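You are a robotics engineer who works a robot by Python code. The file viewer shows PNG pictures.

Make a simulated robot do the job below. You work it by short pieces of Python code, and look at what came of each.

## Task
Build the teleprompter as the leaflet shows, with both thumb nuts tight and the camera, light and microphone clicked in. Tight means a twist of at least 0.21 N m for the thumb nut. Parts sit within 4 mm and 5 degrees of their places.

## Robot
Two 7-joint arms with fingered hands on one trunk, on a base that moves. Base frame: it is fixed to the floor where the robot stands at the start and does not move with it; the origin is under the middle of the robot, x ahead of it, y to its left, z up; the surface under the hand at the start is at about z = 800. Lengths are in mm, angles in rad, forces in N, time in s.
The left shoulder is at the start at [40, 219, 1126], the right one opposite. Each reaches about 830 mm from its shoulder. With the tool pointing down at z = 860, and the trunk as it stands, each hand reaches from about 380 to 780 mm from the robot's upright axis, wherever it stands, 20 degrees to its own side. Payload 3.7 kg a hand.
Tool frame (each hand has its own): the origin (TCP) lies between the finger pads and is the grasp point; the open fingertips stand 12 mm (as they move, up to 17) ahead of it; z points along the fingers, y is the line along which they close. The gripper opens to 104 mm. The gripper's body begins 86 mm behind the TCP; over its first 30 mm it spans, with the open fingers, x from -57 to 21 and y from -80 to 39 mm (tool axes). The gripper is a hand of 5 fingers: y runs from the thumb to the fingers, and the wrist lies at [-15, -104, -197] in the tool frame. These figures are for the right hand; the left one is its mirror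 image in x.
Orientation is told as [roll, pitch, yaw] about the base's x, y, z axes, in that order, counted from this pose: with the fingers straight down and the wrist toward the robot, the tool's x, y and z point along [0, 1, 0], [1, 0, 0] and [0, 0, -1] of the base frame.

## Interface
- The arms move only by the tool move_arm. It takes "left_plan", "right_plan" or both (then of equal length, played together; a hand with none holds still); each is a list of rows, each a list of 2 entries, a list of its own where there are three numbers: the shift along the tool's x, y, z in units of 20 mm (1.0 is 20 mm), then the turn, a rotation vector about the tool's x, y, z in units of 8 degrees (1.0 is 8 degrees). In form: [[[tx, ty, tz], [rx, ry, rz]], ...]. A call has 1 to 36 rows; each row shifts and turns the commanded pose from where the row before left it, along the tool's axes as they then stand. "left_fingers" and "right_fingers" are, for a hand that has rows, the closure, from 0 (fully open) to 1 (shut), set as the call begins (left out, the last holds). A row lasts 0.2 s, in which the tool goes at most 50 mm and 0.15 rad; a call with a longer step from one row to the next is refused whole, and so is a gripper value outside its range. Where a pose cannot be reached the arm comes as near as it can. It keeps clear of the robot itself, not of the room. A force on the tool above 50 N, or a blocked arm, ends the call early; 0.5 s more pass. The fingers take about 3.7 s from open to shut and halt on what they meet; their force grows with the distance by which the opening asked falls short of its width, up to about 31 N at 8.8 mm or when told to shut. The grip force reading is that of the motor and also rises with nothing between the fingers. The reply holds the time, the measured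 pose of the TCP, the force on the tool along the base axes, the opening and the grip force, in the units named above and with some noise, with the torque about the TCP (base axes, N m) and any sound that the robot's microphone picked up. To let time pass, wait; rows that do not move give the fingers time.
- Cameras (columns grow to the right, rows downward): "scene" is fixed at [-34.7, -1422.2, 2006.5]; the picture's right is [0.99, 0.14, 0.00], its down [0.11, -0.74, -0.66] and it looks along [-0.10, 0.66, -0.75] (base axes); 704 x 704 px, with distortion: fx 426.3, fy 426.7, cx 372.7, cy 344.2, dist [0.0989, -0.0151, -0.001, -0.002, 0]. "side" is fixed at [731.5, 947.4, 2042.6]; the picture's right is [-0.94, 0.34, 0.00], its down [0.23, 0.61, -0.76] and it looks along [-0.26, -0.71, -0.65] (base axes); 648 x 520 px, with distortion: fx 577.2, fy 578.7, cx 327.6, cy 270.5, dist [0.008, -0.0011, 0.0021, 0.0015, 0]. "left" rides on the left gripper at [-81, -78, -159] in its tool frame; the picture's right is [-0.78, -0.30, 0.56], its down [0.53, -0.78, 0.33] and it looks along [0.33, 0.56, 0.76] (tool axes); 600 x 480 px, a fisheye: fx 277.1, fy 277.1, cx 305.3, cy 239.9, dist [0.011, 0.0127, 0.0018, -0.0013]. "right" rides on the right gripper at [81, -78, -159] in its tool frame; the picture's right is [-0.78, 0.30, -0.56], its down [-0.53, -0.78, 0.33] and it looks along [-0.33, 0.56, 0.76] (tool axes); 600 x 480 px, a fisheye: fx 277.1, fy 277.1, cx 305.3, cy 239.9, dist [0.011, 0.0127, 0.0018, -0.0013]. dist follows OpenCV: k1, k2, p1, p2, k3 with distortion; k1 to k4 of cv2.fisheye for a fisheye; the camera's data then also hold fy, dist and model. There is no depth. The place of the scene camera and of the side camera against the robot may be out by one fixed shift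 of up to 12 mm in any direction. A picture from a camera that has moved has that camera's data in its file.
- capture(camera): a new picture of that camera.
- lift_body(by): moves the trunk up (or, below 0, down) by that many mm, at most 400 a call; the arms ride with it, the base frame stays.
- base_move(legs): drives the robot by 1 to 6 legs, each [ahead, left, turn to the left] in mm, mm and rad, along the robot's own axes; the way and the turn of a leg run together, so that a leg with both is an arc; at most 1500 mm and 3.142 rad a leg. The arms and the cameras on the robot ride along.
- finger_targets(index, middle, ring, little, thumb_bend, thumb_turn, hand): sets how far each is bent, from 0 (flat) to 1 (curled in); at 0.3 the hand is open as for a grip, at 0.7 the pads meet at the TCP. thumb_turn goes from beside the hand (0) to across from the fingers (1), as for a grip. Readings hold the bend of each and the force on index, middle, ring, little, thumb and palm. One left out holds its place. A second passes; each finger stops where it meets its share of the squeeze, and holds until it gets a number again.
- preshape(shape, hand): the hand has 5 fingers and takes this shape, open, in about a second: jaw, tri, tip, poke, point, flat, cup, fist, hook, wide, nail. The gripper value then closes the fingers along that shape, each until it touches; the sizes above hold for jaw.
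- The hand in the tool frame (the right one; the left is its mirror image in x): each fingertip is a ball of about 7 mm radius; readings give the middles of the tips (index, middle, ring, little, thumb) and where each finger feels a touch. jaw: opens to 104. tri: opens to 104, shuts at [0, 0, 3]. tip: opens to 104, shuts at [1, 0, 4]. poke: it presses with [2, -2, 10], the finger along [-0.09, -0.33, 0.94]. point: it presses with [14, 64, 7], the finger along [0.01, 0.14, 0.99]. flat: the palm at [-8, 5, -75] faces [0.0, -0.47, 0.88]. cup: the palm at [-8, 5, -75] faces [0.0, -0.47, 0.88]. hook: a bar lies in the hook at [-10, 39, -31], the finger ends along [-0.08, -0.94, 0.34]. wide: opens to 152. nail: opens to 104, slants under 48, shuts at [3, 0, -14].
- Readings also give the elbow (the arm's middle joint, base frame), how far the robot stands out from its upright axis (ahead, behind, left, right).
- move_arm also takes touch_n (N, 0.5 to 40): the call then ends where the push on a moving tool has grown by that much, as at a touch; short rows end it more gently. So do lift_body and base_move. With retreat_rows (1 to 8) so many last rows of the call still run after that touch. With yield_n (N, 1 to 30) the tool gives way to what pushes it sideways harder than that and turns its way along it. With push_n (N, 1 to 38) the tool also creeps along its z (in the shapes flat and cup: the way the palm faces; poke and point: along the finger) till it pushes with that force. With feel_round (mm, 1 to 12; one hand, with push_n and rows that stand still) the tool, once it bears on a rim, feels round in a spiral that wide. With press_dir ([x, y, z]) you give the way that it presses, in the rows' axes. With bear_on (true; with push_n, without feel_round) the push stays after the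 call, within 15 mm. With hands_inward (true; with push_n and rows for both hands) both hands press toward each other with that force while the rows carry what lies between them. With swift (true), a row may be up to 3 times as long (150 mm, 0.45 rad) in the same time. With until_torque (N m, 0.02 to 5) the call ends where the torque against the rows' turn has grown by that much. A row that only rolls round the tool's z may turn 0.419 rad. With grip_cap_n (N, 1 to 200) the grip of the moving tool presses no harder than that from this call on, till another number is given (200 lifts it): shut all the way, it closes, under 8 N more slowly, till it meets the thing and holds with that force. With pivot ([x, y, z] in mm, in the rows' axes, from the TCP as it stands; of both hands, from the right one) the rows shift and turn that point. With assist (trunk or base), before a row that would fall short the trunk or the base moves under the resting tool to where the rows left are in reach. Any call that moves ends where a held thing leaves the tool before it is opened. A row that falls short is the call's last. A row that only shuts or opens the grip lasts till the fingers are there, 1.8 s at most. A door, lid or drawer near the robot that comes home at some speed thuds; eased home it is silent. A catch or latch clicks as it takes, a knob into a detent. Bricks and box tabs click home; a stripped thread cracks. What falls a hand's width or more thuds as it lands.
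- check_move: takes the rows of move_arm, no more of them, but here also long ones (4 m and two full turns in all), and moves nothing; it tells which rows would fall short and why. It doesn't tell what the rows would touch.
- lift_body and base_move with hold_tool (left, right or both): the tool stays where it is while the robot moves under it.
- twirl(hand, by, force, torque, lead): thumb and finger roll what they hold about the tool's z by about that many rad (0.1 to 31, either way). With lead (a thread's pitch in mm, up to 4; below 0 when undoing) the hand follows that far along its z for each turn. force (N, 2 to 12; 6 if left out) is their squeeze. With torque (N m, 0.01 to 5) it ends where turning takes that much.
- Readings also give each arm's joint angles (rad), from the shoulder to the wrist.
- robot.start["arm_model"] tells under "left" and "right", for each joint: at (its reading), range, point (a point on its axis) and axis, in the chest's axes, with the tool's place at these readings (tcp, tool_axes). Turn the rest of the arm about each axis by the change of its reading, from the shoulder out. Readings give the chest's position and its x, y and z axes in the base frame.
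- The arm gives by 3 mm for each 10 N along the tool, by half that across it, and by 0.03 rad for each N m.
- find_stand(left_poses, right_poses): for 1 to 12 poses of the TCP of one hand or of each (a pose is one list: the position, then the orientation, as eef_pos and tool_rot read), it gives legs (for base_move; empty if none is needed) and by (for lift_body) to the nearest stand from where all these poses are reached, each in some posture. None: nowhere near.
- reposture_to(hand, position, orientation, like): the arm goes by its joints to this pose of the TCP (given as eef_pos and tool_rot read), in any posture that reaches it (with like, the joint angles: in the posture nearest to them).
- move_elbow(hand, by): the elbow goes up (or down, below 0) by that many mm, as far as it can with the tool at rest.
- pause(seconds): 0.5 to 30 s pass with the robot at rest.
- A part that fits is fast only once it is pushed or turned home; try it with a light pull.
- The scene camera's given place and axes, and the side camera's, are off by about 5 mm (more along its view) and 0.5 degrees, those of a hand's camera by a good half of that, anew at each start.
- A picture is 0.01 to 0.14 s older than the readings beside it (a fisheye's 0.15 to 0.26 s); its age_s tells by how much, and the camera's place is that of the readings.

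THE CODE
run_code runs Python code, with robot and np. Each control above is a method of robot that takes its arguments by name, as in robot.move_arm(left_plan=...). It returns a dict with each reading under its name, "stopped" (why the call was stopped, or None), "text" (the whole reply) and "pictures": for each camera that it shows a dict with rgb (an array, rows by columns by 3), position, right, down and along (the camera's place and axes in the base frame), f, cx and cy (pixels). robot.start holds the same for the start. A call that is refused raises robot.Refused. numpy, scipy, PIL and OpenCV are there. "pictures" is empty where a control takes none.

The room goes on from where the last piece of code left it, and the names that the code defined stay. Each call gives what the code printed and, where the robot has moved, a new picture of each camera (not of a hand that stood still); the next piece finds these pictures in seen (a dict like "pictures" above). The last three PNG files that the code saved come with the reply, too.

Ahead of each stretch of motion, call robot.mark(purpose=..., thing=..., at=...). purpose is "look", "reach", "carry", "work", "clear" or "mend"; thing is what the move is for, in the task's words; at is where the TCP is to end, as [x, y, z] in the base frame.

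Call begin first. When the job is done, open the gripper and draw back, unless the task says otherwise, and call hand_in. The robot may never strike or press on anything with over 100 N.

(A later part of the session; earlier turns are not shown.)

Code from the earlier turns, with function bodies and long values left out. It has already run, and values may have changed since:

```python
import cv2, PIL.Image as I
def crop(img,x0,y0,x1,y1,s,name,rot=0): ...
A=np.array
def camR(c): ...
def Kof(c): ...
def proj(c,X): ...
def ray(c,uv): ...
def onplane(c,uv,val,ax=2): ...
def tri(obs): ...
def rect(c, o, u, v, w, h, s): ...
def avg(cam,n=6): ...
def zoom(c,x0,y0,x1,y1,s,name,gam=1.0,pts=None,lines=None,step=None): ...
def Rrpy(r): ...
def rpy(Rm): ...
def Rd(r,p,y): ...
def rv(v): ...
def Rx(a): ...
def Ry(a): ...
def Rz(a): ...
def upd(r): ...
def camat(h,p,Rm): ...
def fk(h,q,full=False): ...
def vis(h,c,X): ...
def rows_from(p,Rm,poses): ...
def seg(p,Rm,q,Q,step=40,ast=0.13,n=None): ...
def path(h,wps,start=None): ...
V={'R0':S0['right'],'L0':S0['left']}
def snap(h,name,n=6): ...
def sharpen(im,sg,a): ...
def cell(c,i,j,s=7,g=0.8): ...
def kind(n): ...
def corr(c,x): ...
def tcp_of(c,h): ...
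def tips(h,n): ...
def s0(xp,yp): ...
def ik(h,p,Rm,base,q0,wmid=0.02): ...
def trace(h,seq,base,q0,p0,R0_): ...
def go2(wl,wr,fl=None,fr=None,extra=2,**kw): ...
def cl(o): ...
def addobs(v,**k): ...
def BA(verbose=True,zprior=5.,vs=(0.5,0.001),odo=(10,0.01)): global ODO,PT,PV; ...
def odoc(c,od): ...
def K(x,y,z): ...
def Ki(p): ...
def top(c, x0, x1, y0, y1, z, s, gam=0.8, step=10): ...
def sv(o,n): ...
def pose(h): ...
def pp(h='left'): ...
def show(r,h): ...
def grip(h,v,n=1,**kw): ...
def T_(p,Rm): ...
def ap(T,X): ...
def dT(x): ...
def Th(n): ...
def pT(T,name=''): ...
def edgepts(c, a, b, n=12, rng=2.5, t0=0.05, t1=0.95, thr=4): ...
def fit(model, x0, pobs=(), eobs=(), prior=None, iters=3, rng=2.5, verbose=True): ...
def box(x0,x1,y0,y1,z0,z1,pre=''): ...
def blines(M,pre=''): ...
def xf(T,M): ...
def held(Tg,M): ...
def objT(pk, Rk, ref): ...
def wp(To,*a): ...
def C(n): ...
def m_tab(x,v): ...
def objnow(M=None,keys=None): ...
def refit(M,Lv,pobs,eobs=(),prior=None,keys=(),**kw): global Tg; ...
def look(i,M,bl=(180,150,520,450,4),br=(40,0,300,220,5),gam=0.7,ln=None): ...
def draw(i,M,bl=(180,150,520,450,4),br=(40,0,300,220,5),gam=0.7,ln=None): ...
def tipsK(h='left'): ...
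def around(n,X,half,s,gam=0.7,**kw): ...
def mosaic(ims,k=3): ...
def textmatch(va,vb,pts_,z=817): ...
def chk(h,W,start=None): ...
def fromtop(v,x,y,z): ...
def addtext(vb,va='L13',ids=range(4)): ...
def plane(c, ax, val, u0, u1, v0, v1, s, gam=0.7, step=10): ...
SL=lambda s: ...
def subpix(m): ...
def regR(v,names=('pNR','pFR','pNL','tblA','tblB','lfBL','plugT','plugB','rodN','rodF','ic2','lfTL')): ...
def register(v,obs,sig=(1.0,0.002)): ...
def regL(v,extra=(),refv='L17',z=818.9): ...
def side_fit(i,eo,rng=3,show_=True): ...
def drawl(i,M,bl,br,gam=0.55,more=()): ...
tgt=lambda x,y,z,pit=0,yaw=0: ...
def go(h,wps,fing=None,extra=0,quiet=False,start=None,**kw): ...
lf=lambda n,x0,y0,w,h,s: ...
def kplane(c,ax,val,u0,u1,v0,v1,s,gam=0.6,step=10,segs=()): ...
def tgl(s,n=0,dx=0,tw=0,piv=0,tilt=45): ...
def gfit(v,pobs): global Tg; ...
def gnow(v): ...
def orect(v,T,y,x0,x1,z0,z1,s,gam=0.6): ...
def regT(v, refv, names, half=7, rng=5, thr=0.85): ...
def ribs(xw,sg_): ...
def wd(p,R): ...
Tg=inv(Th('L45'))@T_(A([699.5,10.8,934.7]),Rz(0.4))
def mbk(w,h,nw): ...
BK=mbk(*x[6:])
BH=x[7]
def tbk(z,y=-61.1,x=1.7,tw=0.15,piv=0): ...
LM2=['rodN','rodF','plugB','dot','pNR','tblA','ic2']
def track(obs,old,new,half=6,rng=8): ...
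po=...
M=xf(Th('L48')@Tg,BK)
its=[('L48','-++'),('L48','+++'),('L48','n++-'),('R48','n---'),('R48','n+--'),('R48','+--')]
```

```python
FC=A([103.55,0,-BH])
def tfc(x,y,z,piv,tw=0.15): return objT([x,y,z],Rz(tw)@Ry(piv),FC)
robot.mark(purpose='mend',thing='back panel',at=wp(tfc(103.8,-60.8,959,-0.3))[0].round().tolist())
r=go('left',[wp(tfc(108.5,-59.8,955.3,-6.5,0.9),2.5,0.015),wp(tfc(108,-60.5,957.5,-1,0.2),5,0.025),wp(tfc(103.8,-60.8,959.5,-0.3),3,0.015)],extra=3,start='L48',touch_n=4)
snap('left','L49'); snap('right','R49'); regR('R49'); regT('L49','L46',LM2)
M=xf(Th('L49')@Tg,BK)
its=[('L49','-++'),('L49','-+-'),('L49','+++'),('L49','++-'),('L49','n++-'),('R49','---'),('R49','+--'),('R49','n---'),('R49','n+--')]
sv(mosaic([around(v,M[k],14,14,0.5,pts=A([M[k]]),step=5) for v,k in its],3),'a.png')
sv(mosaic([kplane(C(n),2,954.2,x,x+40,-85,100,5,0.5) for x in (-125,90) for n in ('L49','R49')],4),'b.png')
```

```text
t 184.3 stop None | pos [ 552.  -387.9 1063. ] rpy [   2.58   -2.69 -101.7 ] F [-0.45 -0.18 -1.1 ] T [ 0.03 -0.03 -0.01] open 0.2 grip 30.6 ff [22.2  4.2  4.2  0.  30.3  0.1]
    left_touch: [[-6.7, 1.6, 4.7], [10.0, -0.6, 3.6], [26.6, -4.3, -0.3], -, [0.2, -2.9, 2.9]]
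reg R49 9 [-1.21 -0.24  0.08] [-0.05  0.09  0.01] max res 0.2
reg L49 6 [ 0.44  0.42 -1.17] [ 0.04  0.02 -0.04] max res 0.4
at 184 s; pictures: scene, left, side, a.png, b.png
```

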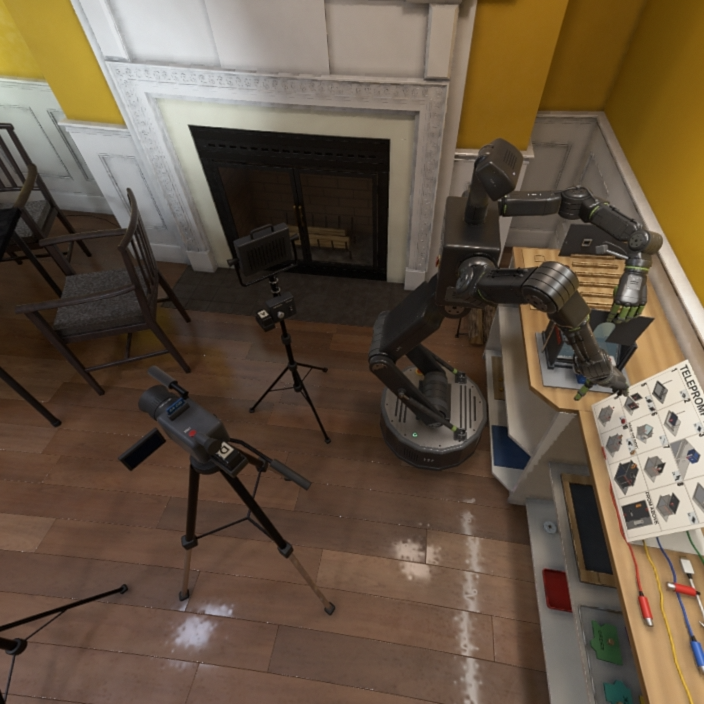

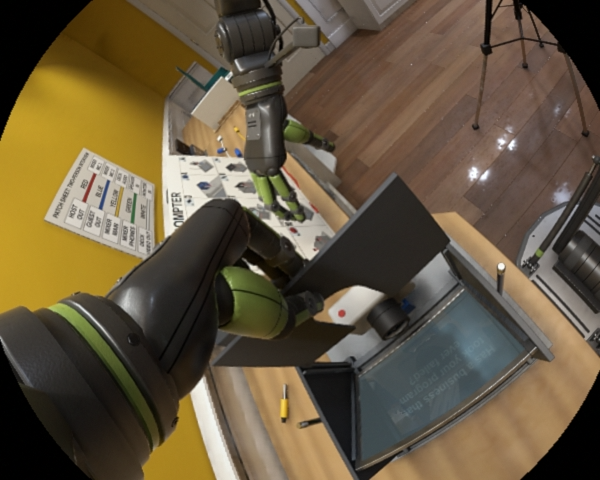

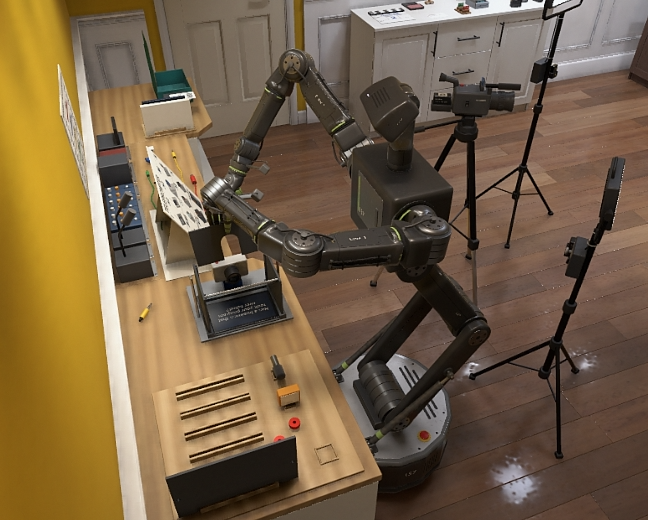

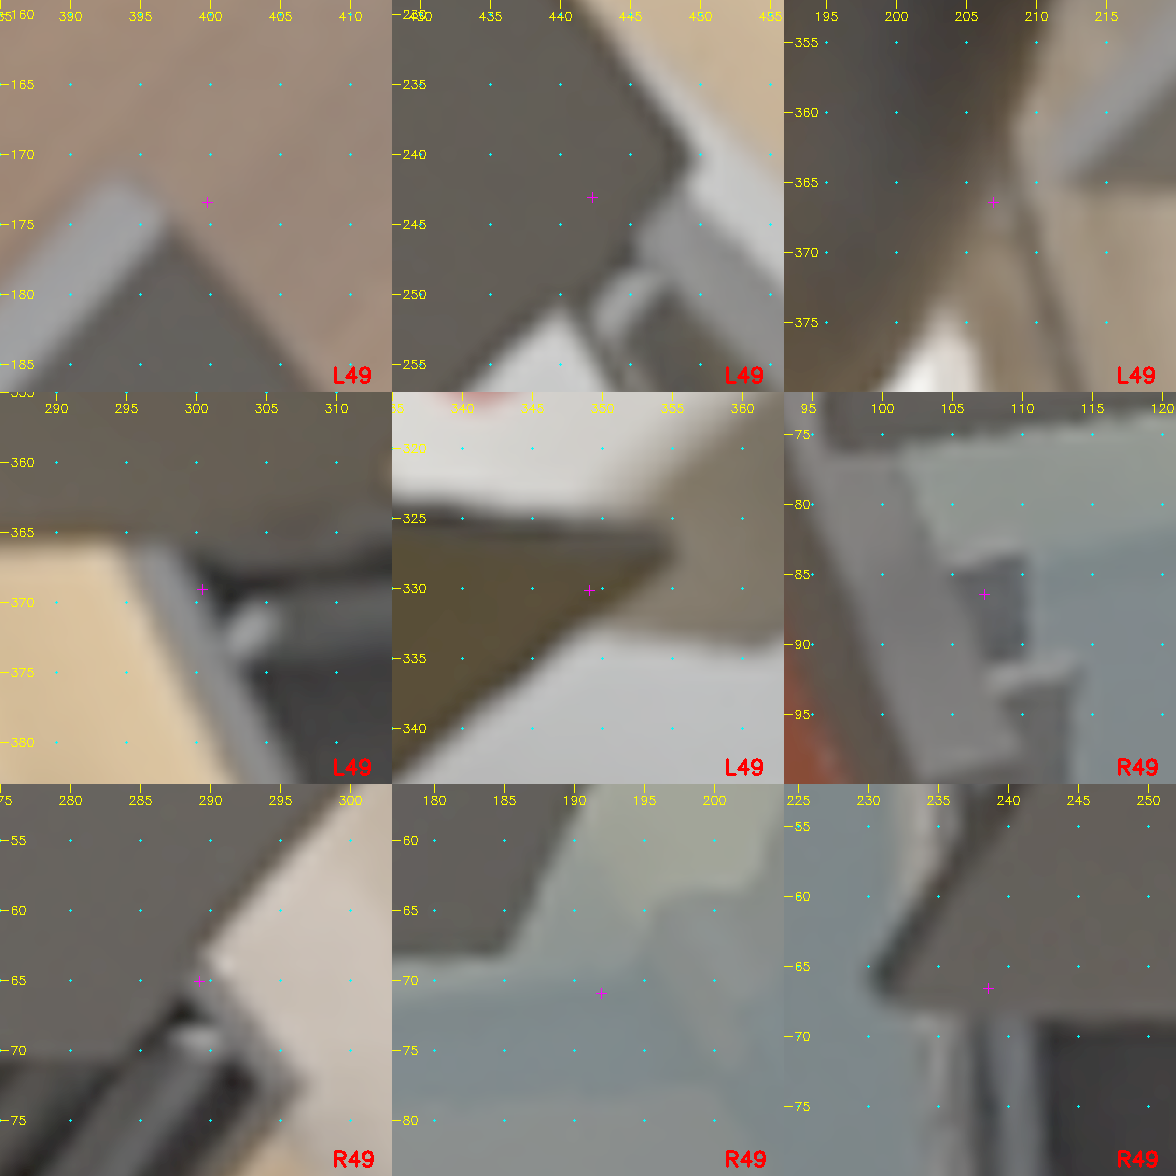

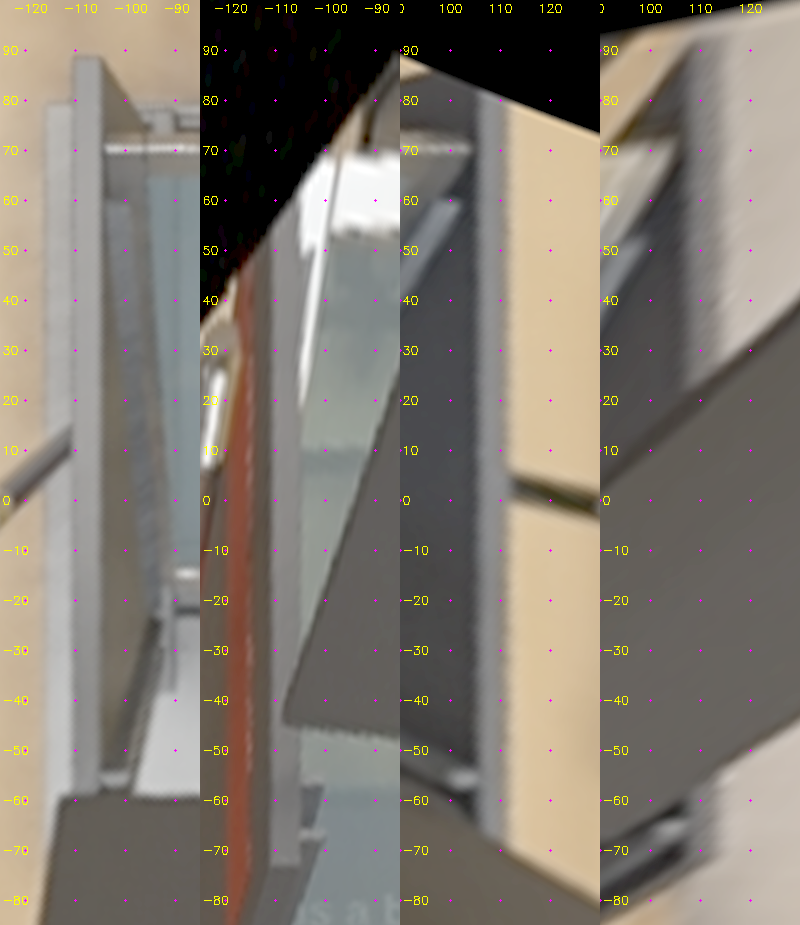

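```python
po=[('L49','-++',(397.2,175)),('L49','--+',(394,171)),('L49','-+-',(450.3,240.5)),('L49','+++',(211.2,365.3)),('L49','n++-',(356,327.3)),('R49','---',(96.5,76.7)),('R49','+--',(283,71)),('R49','n---',(185.3,68)),('R49','n+--',(231.8,67.8))]
refit(BK,'L49',po,prior=[5,5,5,.2,.2,.2],keys=['---','-+-','+--','++-'])
drawl(49,BK,(180,140,520,420,4),(60,20,320,130,5))
```

```text
pt res [0.7, 0.4, 0.6, 1.3, 0.9, 1.4, 0.5, 0.8, 0.0]
sd [0.157, 0.25, 0.2, 0.003, 0.002, 0.002]
in hand [  3.57  -1.2  -19.27] xyz deg [-176.2    -6.29  -10.57]
kit [   0.73  -61.46 1084.84] xyz deg [ 0.56  4.1  -1.8 ]
{'---': [-111.5, -58.7, 966.3], '-+-': [-111.4, -54.7, 966.3], '+--': [94.9, -65.2, 951.5], '++-': [95.0, -61.2, 951.5]}
at 184 s; pictures: a.png, b.png
```

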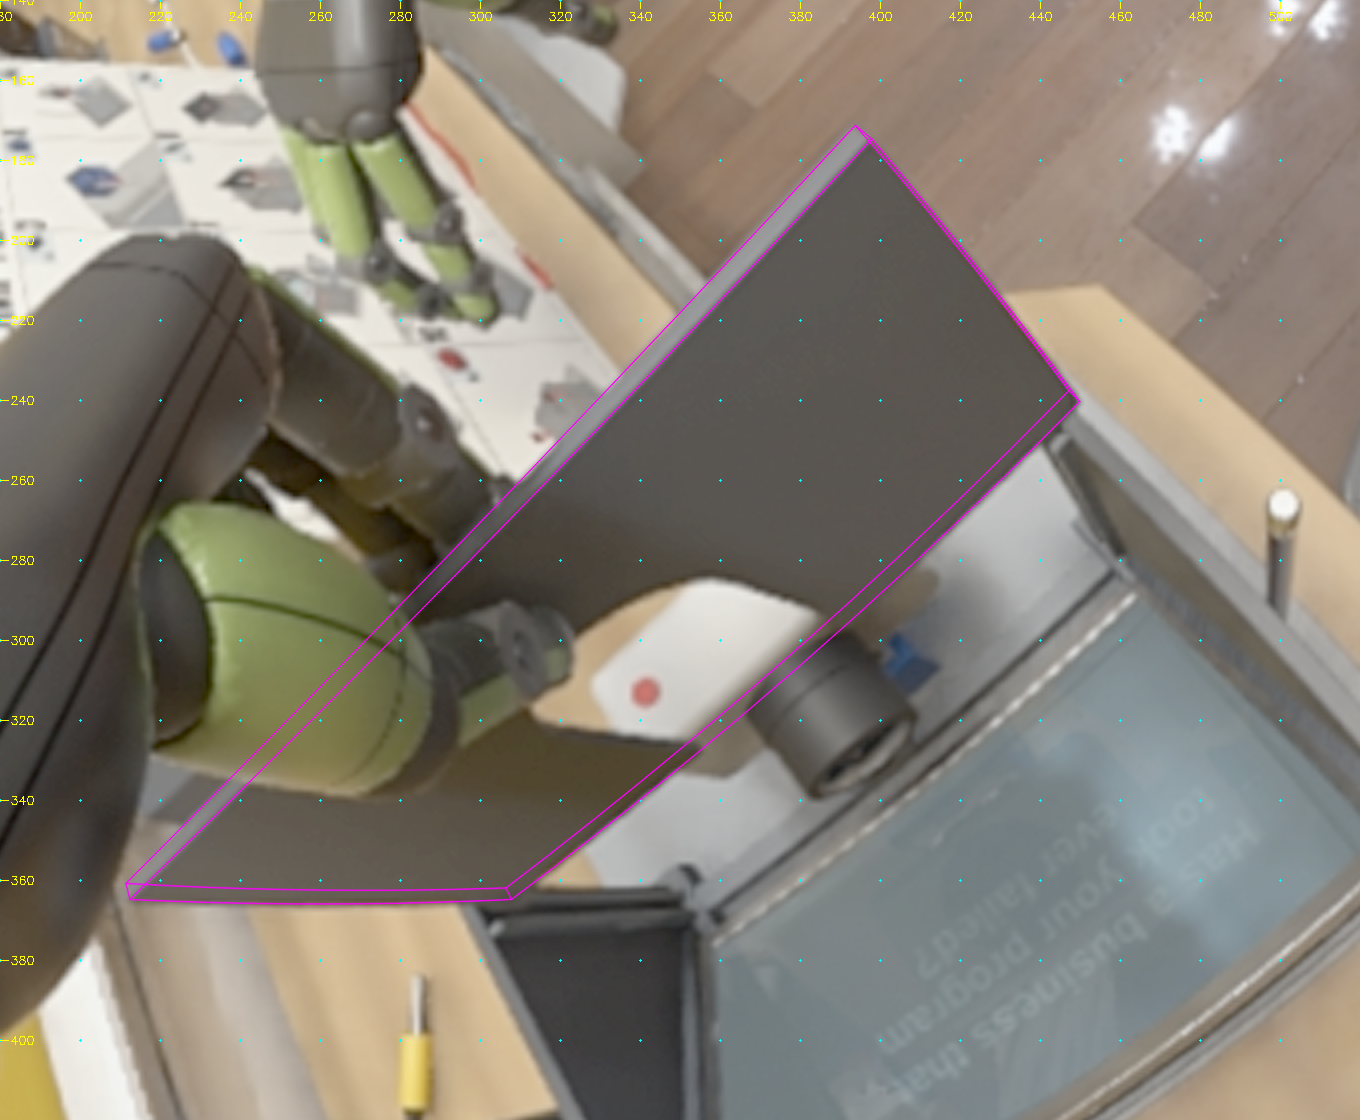

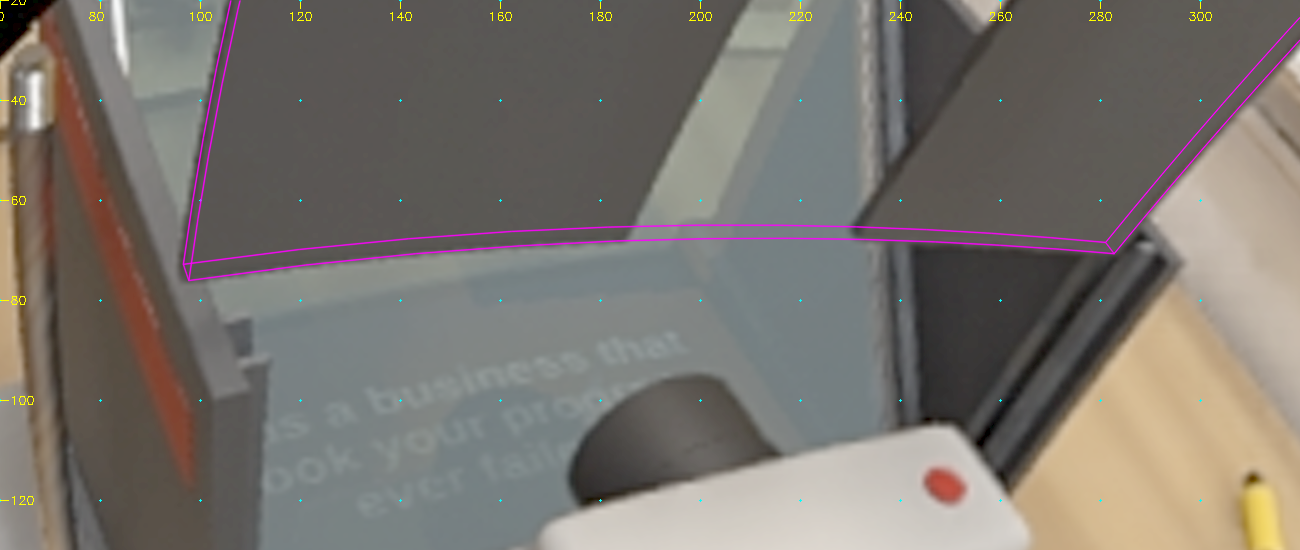

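```python
robot.mark(purpose='carry',thing='back panel',at=wp(tbk(824))[0].round().tolist())
r=go('left',[wp(tfc(98.5,-60.8,952,3.2,-0.3),3,0.015),wp(tfc(105.3,-60.8,950.5,2.3),3,0.015)],extra=3,start='L49',touch_n=3)
snap('left','L50'); snap('right','R50'); regR('R50'); regT('L50','L46',LM2)
M=xf(Th('L50')@Tg,BK)
its=[('L50','-++'),('L50','-+-'),('L50','+++'),('L50','++-'),('L50','n++-'),('R50','---'),('R50','+--'),('R50','n---'),('R50','n+--')]
sv(mosaic([around(v,M[k],14,14,0.5,pts=A([M[k]]),step=5) for v,k in its],3),'a.png')
```

```text
t 186.1 stop None | pos [ 559.7 -387.2 1060.4] rpy [  4.35  -2.75 -99.98] F [-0.22 -0.07 -0.87] T [0.03 0.04 0.  ] open 0.2 grip 30.8 ff [22.3  3.8  4.3  0.  30.5  0. ]
    left_touch: [[-7.4, 1.9, 5.0], [11.0, -1.2, 3.1], [27.1, -3.0, -0.5], -, [-0.4, -3.3, 2.5]]
reg R50 9 [-1.21 -0.43  0.07] [-0.04  0.09  0.02] max res 0.4
reg L50 6 [-0.94 -1.29 -0.03] [-0.01 -0.03 -0.03] max res 0.4
at 186 s; pictures: scene, left, side, a.png
```

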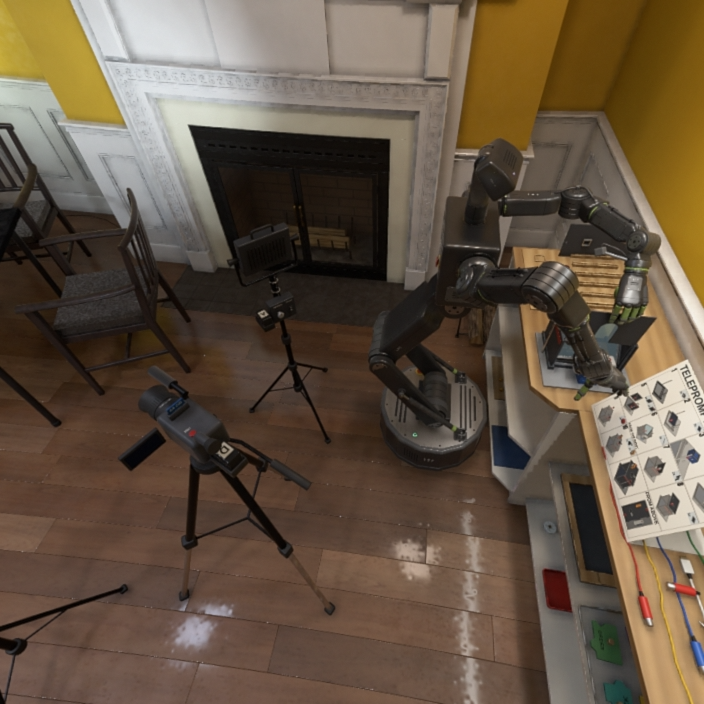

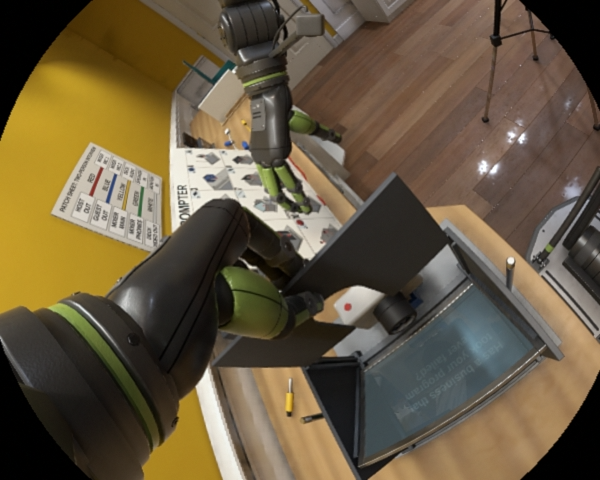

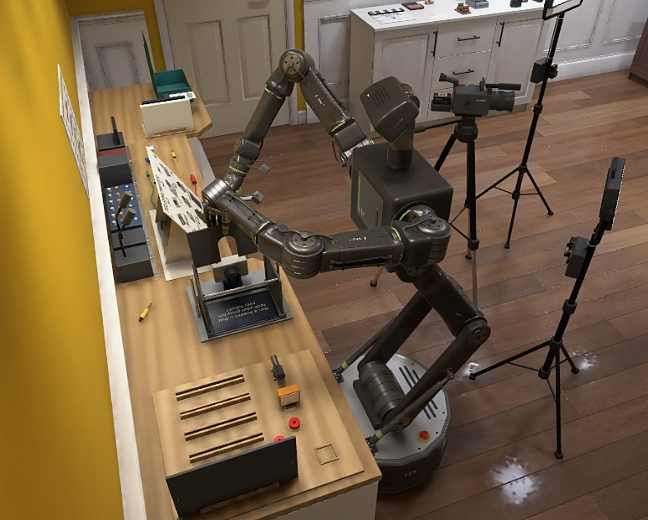

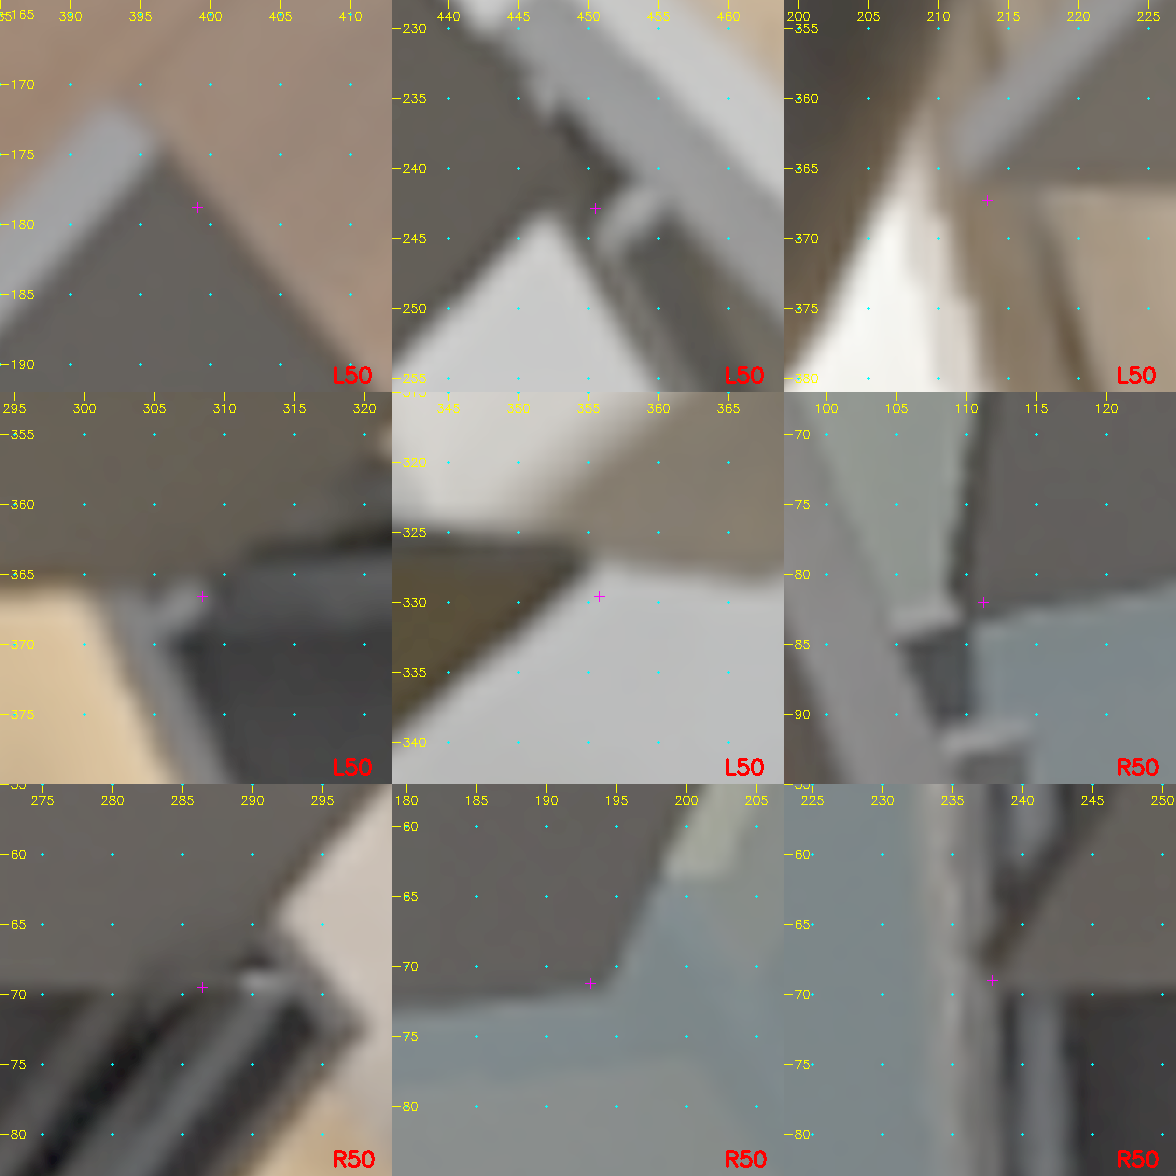

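```python
po=[('L50','-++',(396.8,174.7)),('L50','--+',(393,171)),('L50','-+-',(449.5,240)),('L50','+++',(211.3,366.2)),('L50','n++-',(355.6,326.8)),('R50','---',(110.5,83.7)),('R50','+--',(288,69.8)),('R50','n---',(194.3,71.6)),('R50','n+--',(238.5,69.7))]
refit(BK,'L50',po,prior=[5,5,5,.2,.2,.2],keys=['---','-+-','+--','++-'])
r=go('left',[wp(tfc(105.3,-60.9,945,0.8),3,0.012),wp(tfc(105,-60.9,925,0),4,0.015)],extra=2,start='L50',touch_n=2)
snap('left','L51'); snap('right','R51'); regR('R51')
sv(mosaic([around(v,K(x,-61,950),25,12,0.5) for v in ('L51','R51') for x in (-103,106)],2),'a.png')
```

```text
pt res [0.4, 0.1, 0.6, 1.2, 0.9, 0.9, 0.6, 0.5, 0.4]
sd [0.158, 0.254, 0.202, 0.003, 0.002, 0.002]
in hand [  2.96   0.58 -20.74] xyz deg [-176.56   -6.25  -10.84]
kit [   7.34  -60.73 1081.48] xyz deg [-0.16  2.49  0.01]
{'---': [-101.6, -63.1, 959.8], '-+-': [-101.6, -59.1, 959.8], '+--': [105.3, -63.1, 950.8], '++-': [105.3, -59.1, 950.8]}
t 188.7 stop None | pos [ 553.7 -387.5 1031.5] rpy [   6.59   -2.64 -100.15] F [-0.2  -0.18 -0.59] T [-0.01 -0.01  0.  ] open 0.2 grip 31.1 ff [20.9  3.8  4.1  0.  28.7  0.1]
    left_touch: [[-6.7, 2.7, 5.0], [9.8, -0.8, 2.5], [26.6, -3.7, 0.1], -, [0.1, -4.6, 2.7]]
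reg R51 9 [-1.14 -0.32  0.11] [-0.05  0.08  0.02] max res 0.3
at 189 s; pictures: scene, left, side, a.png
```

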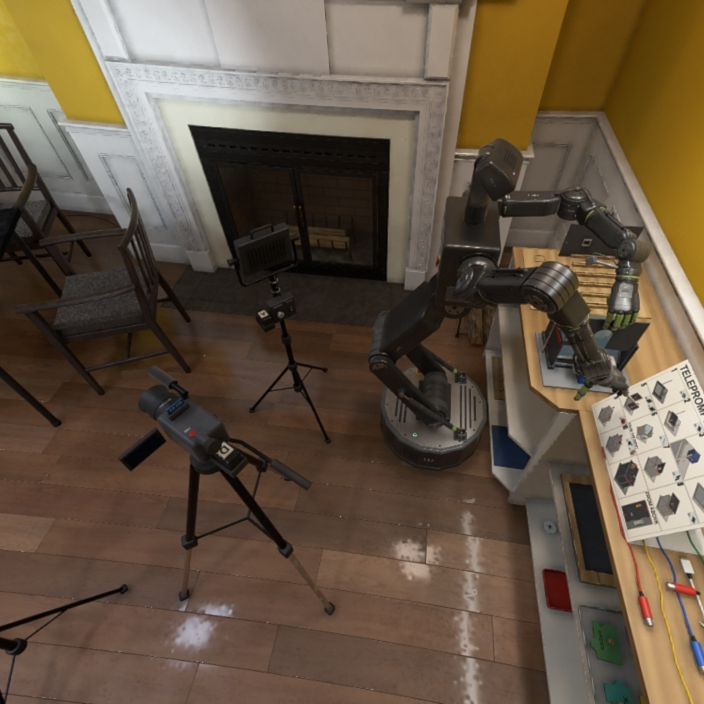

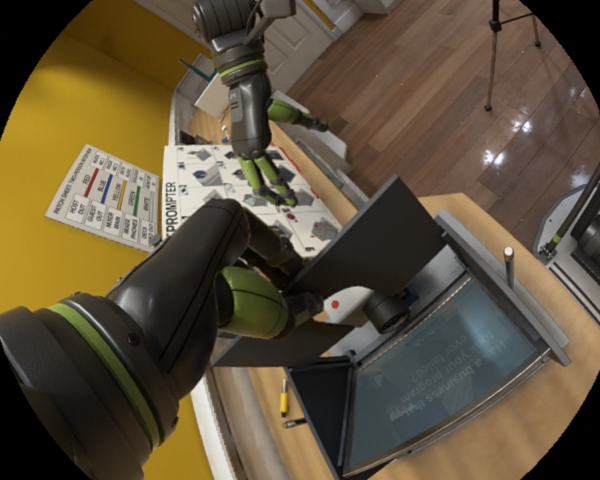

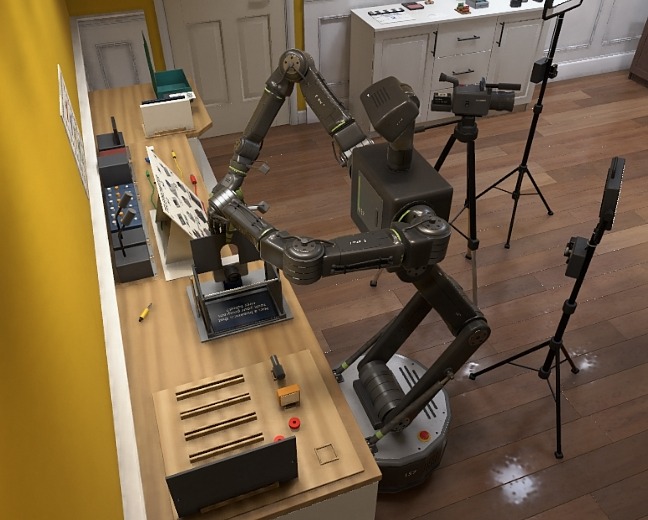

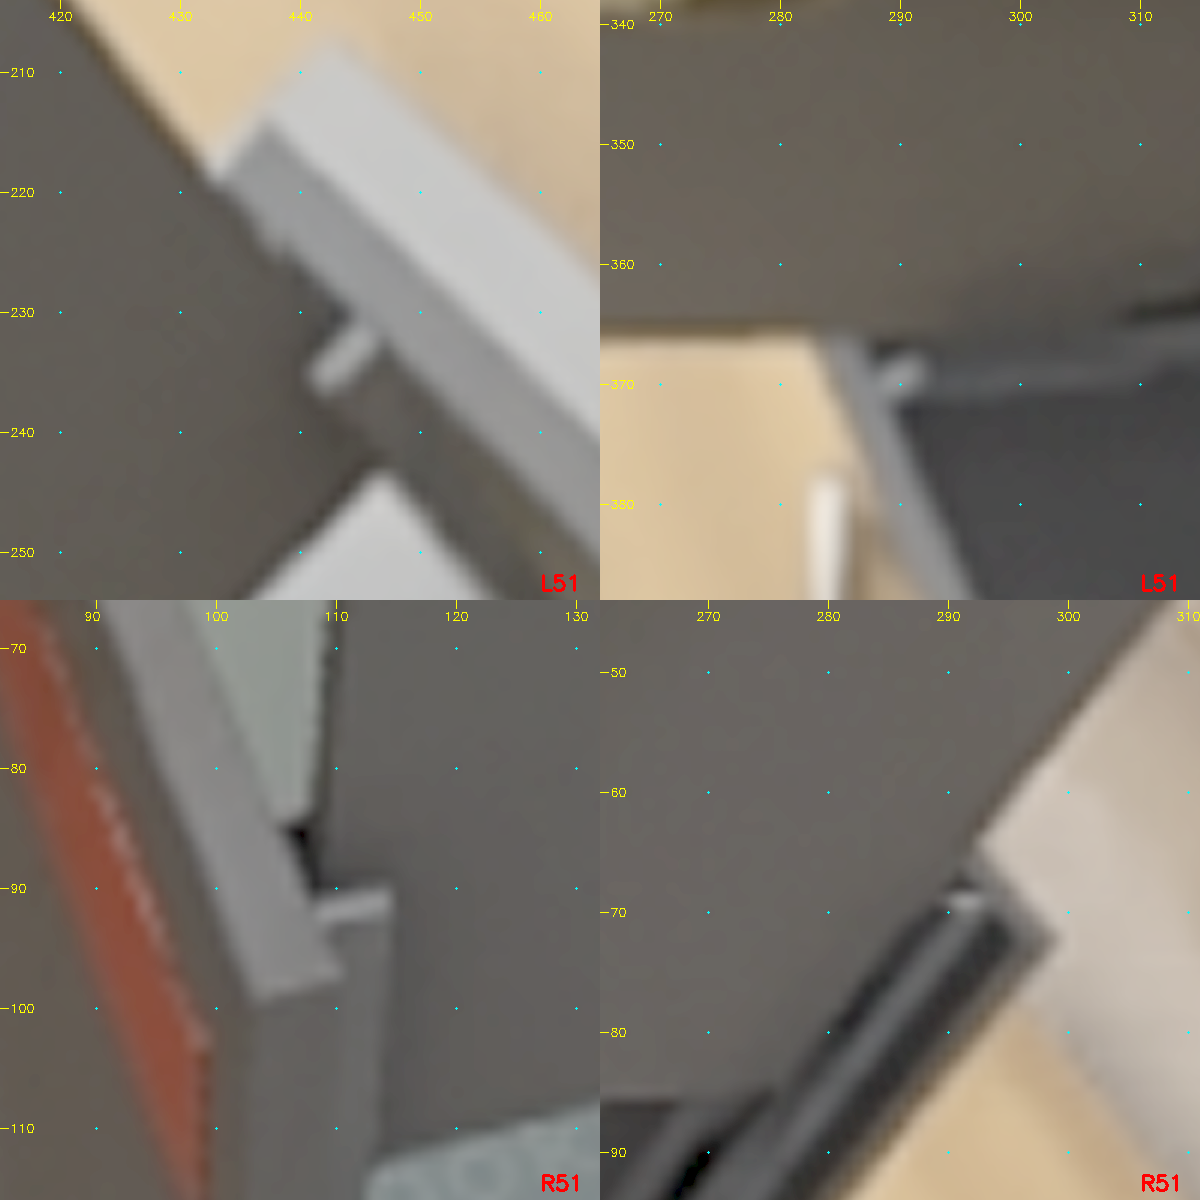

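```python
r=go('left',[wp(tfc(104.7,-60.9,818,0),5,0.015)],extra=2,start='cmd',touch_n=3.5)
snap('left','L52'); snap('right','R52'); regR('R52'); objnow(BK,['---','+--'])
zoom(C('R52'),40,-10,320,210,4,'a.png',0.6,lines=blines(xf(tbk(825,x=1.2),box(-104.2,104.2,-2,2,-BH,0))))
```

```text
t 193.6 stop stopped in row 22 (left hand): the force on the tool changed by as much as was asked; the commanded pose now lies on the row's line, as far along as the tool got | pos [ 554.3 -386.3  933.5] rpy [   6.82   -2.29 -100.15] F [-1.2 -0.4 -1.3] T [ 0.03  0.02 -0.01] open 0.2 grip 30.8 ff [20.9  3.7  4.4  0.1 28.6  0. ]
    left_touch: [[-6.9, 1.8, 5.8], [9.2, -1.1, 2.5], [27.2, -3.6, 0.0], -, [0.9, -3.9, 2.5]]
    stopped in row 22 (left hand): the force on the tool changed by as much as was asked; the commanded pose now lies on the row's line, as far along as the tool got
reg R52 9 [-1.2  -0.09 -0.03] [-0.06  0.1  -0.  ] max res 0.3
obj(kit) [  0.4  -61.1  954.67] xyz deg [-0.16 -0.03  0.09]
{'---': [-103.1, -63.6, 828.3], '+--': [104.0, -63.3, 828.5]}
at 194 s; pictures: scene, left, side, a.png
```

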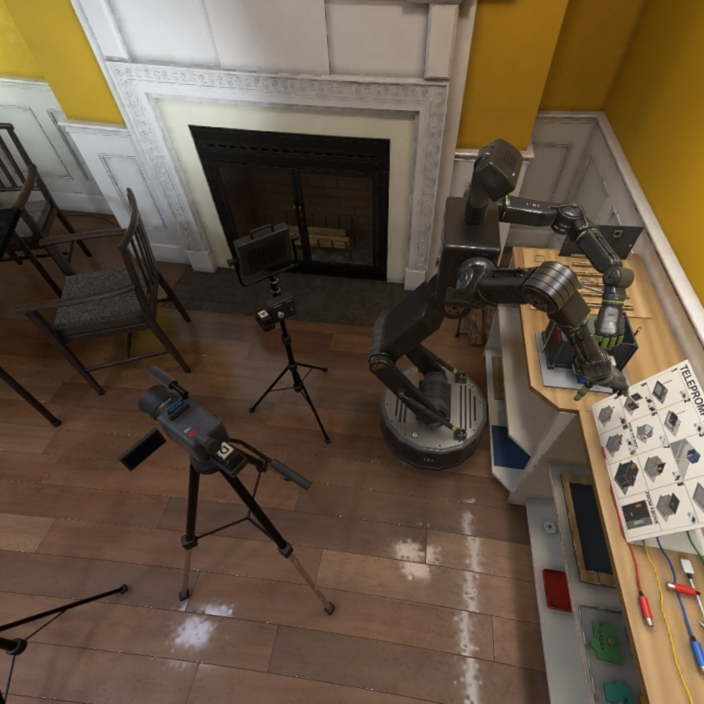

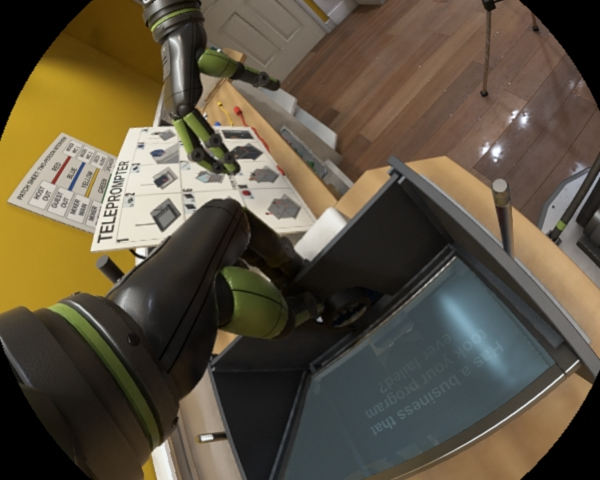

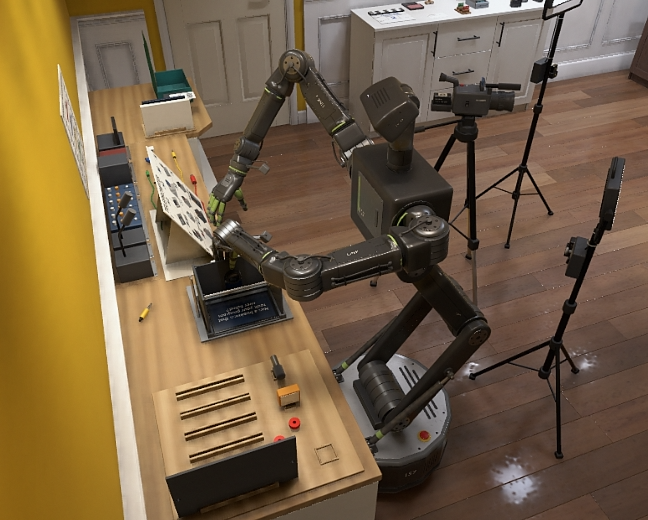

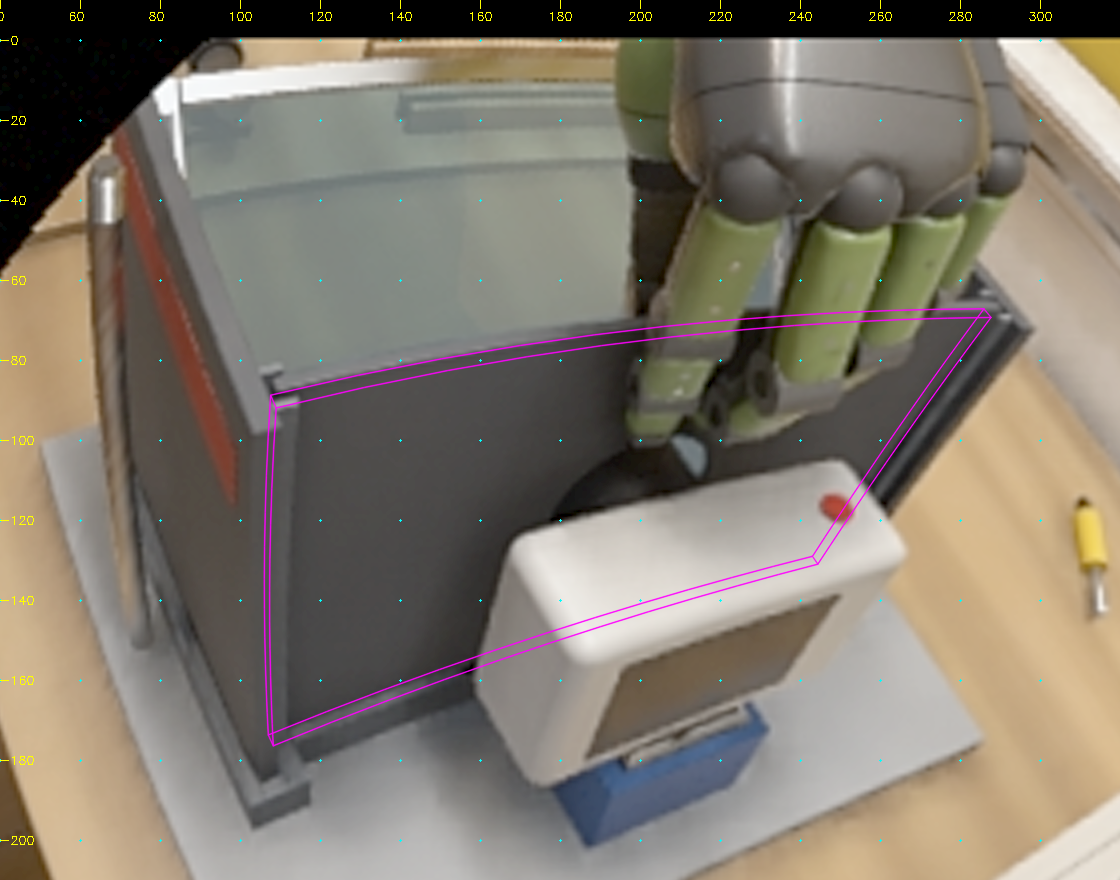

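```python
p,Rm=Th('L52')[:3,3],Th('L52')[:3,:3]
r=go('left',[(p+[0,0,-2.8],Rm,3)],start='L52')
robot.mark(purpose='clear',thing='back panel',at=(p+[0,0,55]).round().tolist())
r=grip('left',cl(24),1)
r=go('left',[(p+[0,2,58],Rm,13)],extra=2,start='cmd')
snap('left','L53'); snap('right','R53'); regR('R53')
zoom(C('R53'),40,-10,320,210,4,'a.png',0.6)
for n in ['L4','L5','L6','L7','L8','L9','L10','L11','L12']:
    T=Th(n); print(n,T[:3,3].round(),'tool z',T[:3,2].round(2))
sv(mosaic([V[n]['rgb'][100:440,150:550] for n in ['L5','L6','L7','L8','L9','L10']],3),'b.png')
```

```text
t 194.0 stop None | pos [ 554.3 -386.5  933.2] rpy [   6.88   -2.41 -100.15] F [-1.9 -0.1  3.8] T [ 0.04 -0.02 -0.02] open 0.2 grip 31.1 ff [21.1  3.6  4.4  0.  29.3  0. ]
    left_touch: [[-6.5, 1.9, 3.6], [9.5, -1.2, 3.3], [27.0, -4.9, 0.2], -, [0.1, -4.1, 2.2]]
t 196.2 stop None | pos [ 554.2 -387.2  933.2] rpy [   6.88   -2.41 -100.15] F [-0.22 -0.06 -0.15] T [ 0.02  0.   -0.03] open 24.1 grip 0.0 ff [0.  0.  0.1 0.1 0.  0.1]
t 197.6 stop None | pos [ 554.4 -385.3  992.1] rpy [   6.88   -2.41 -100.15] F [-0.05 -0.2  -0.32] T [-0.03 -0.02  0.01] open 24.0 grip 0.1 ff [0.  0.  0.1 0.  0.  0.1]
reg R53 9 [-1.21 -0.23  0.13] [-0.06  0.09  0.02] max res 0.2
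L4 [704. -54. 918.] tool z [-0. -0. -1.]
L5 [703. -54. 919.] tool z [-0.01 -0.   -1.  ]
L6 [703. -54. 963.] tool z [-0. -0. -1.]
L7 [ 554. -304.  952.] tool z [-0.02 -0.29 -0.96]
L8 [ 561. -303.  928.] tool z [-0.04 -0.38 -0.92]
L9 [ 554. -303.  935.] tool z [-0.04 -0.38 -0.92]
L10 [ 557. -300.  919.] tool z [-0.08 -0.43 -0.9 ]
L11 [ 558. -281.  900.] tool z [-0.08 -0.65 -0.75]
L12 [ 558. -248.  830.] tool z [-0.09 -0.57 -0.82]
at 198 s; pictures: scene, left, side, a.png, b.png
```

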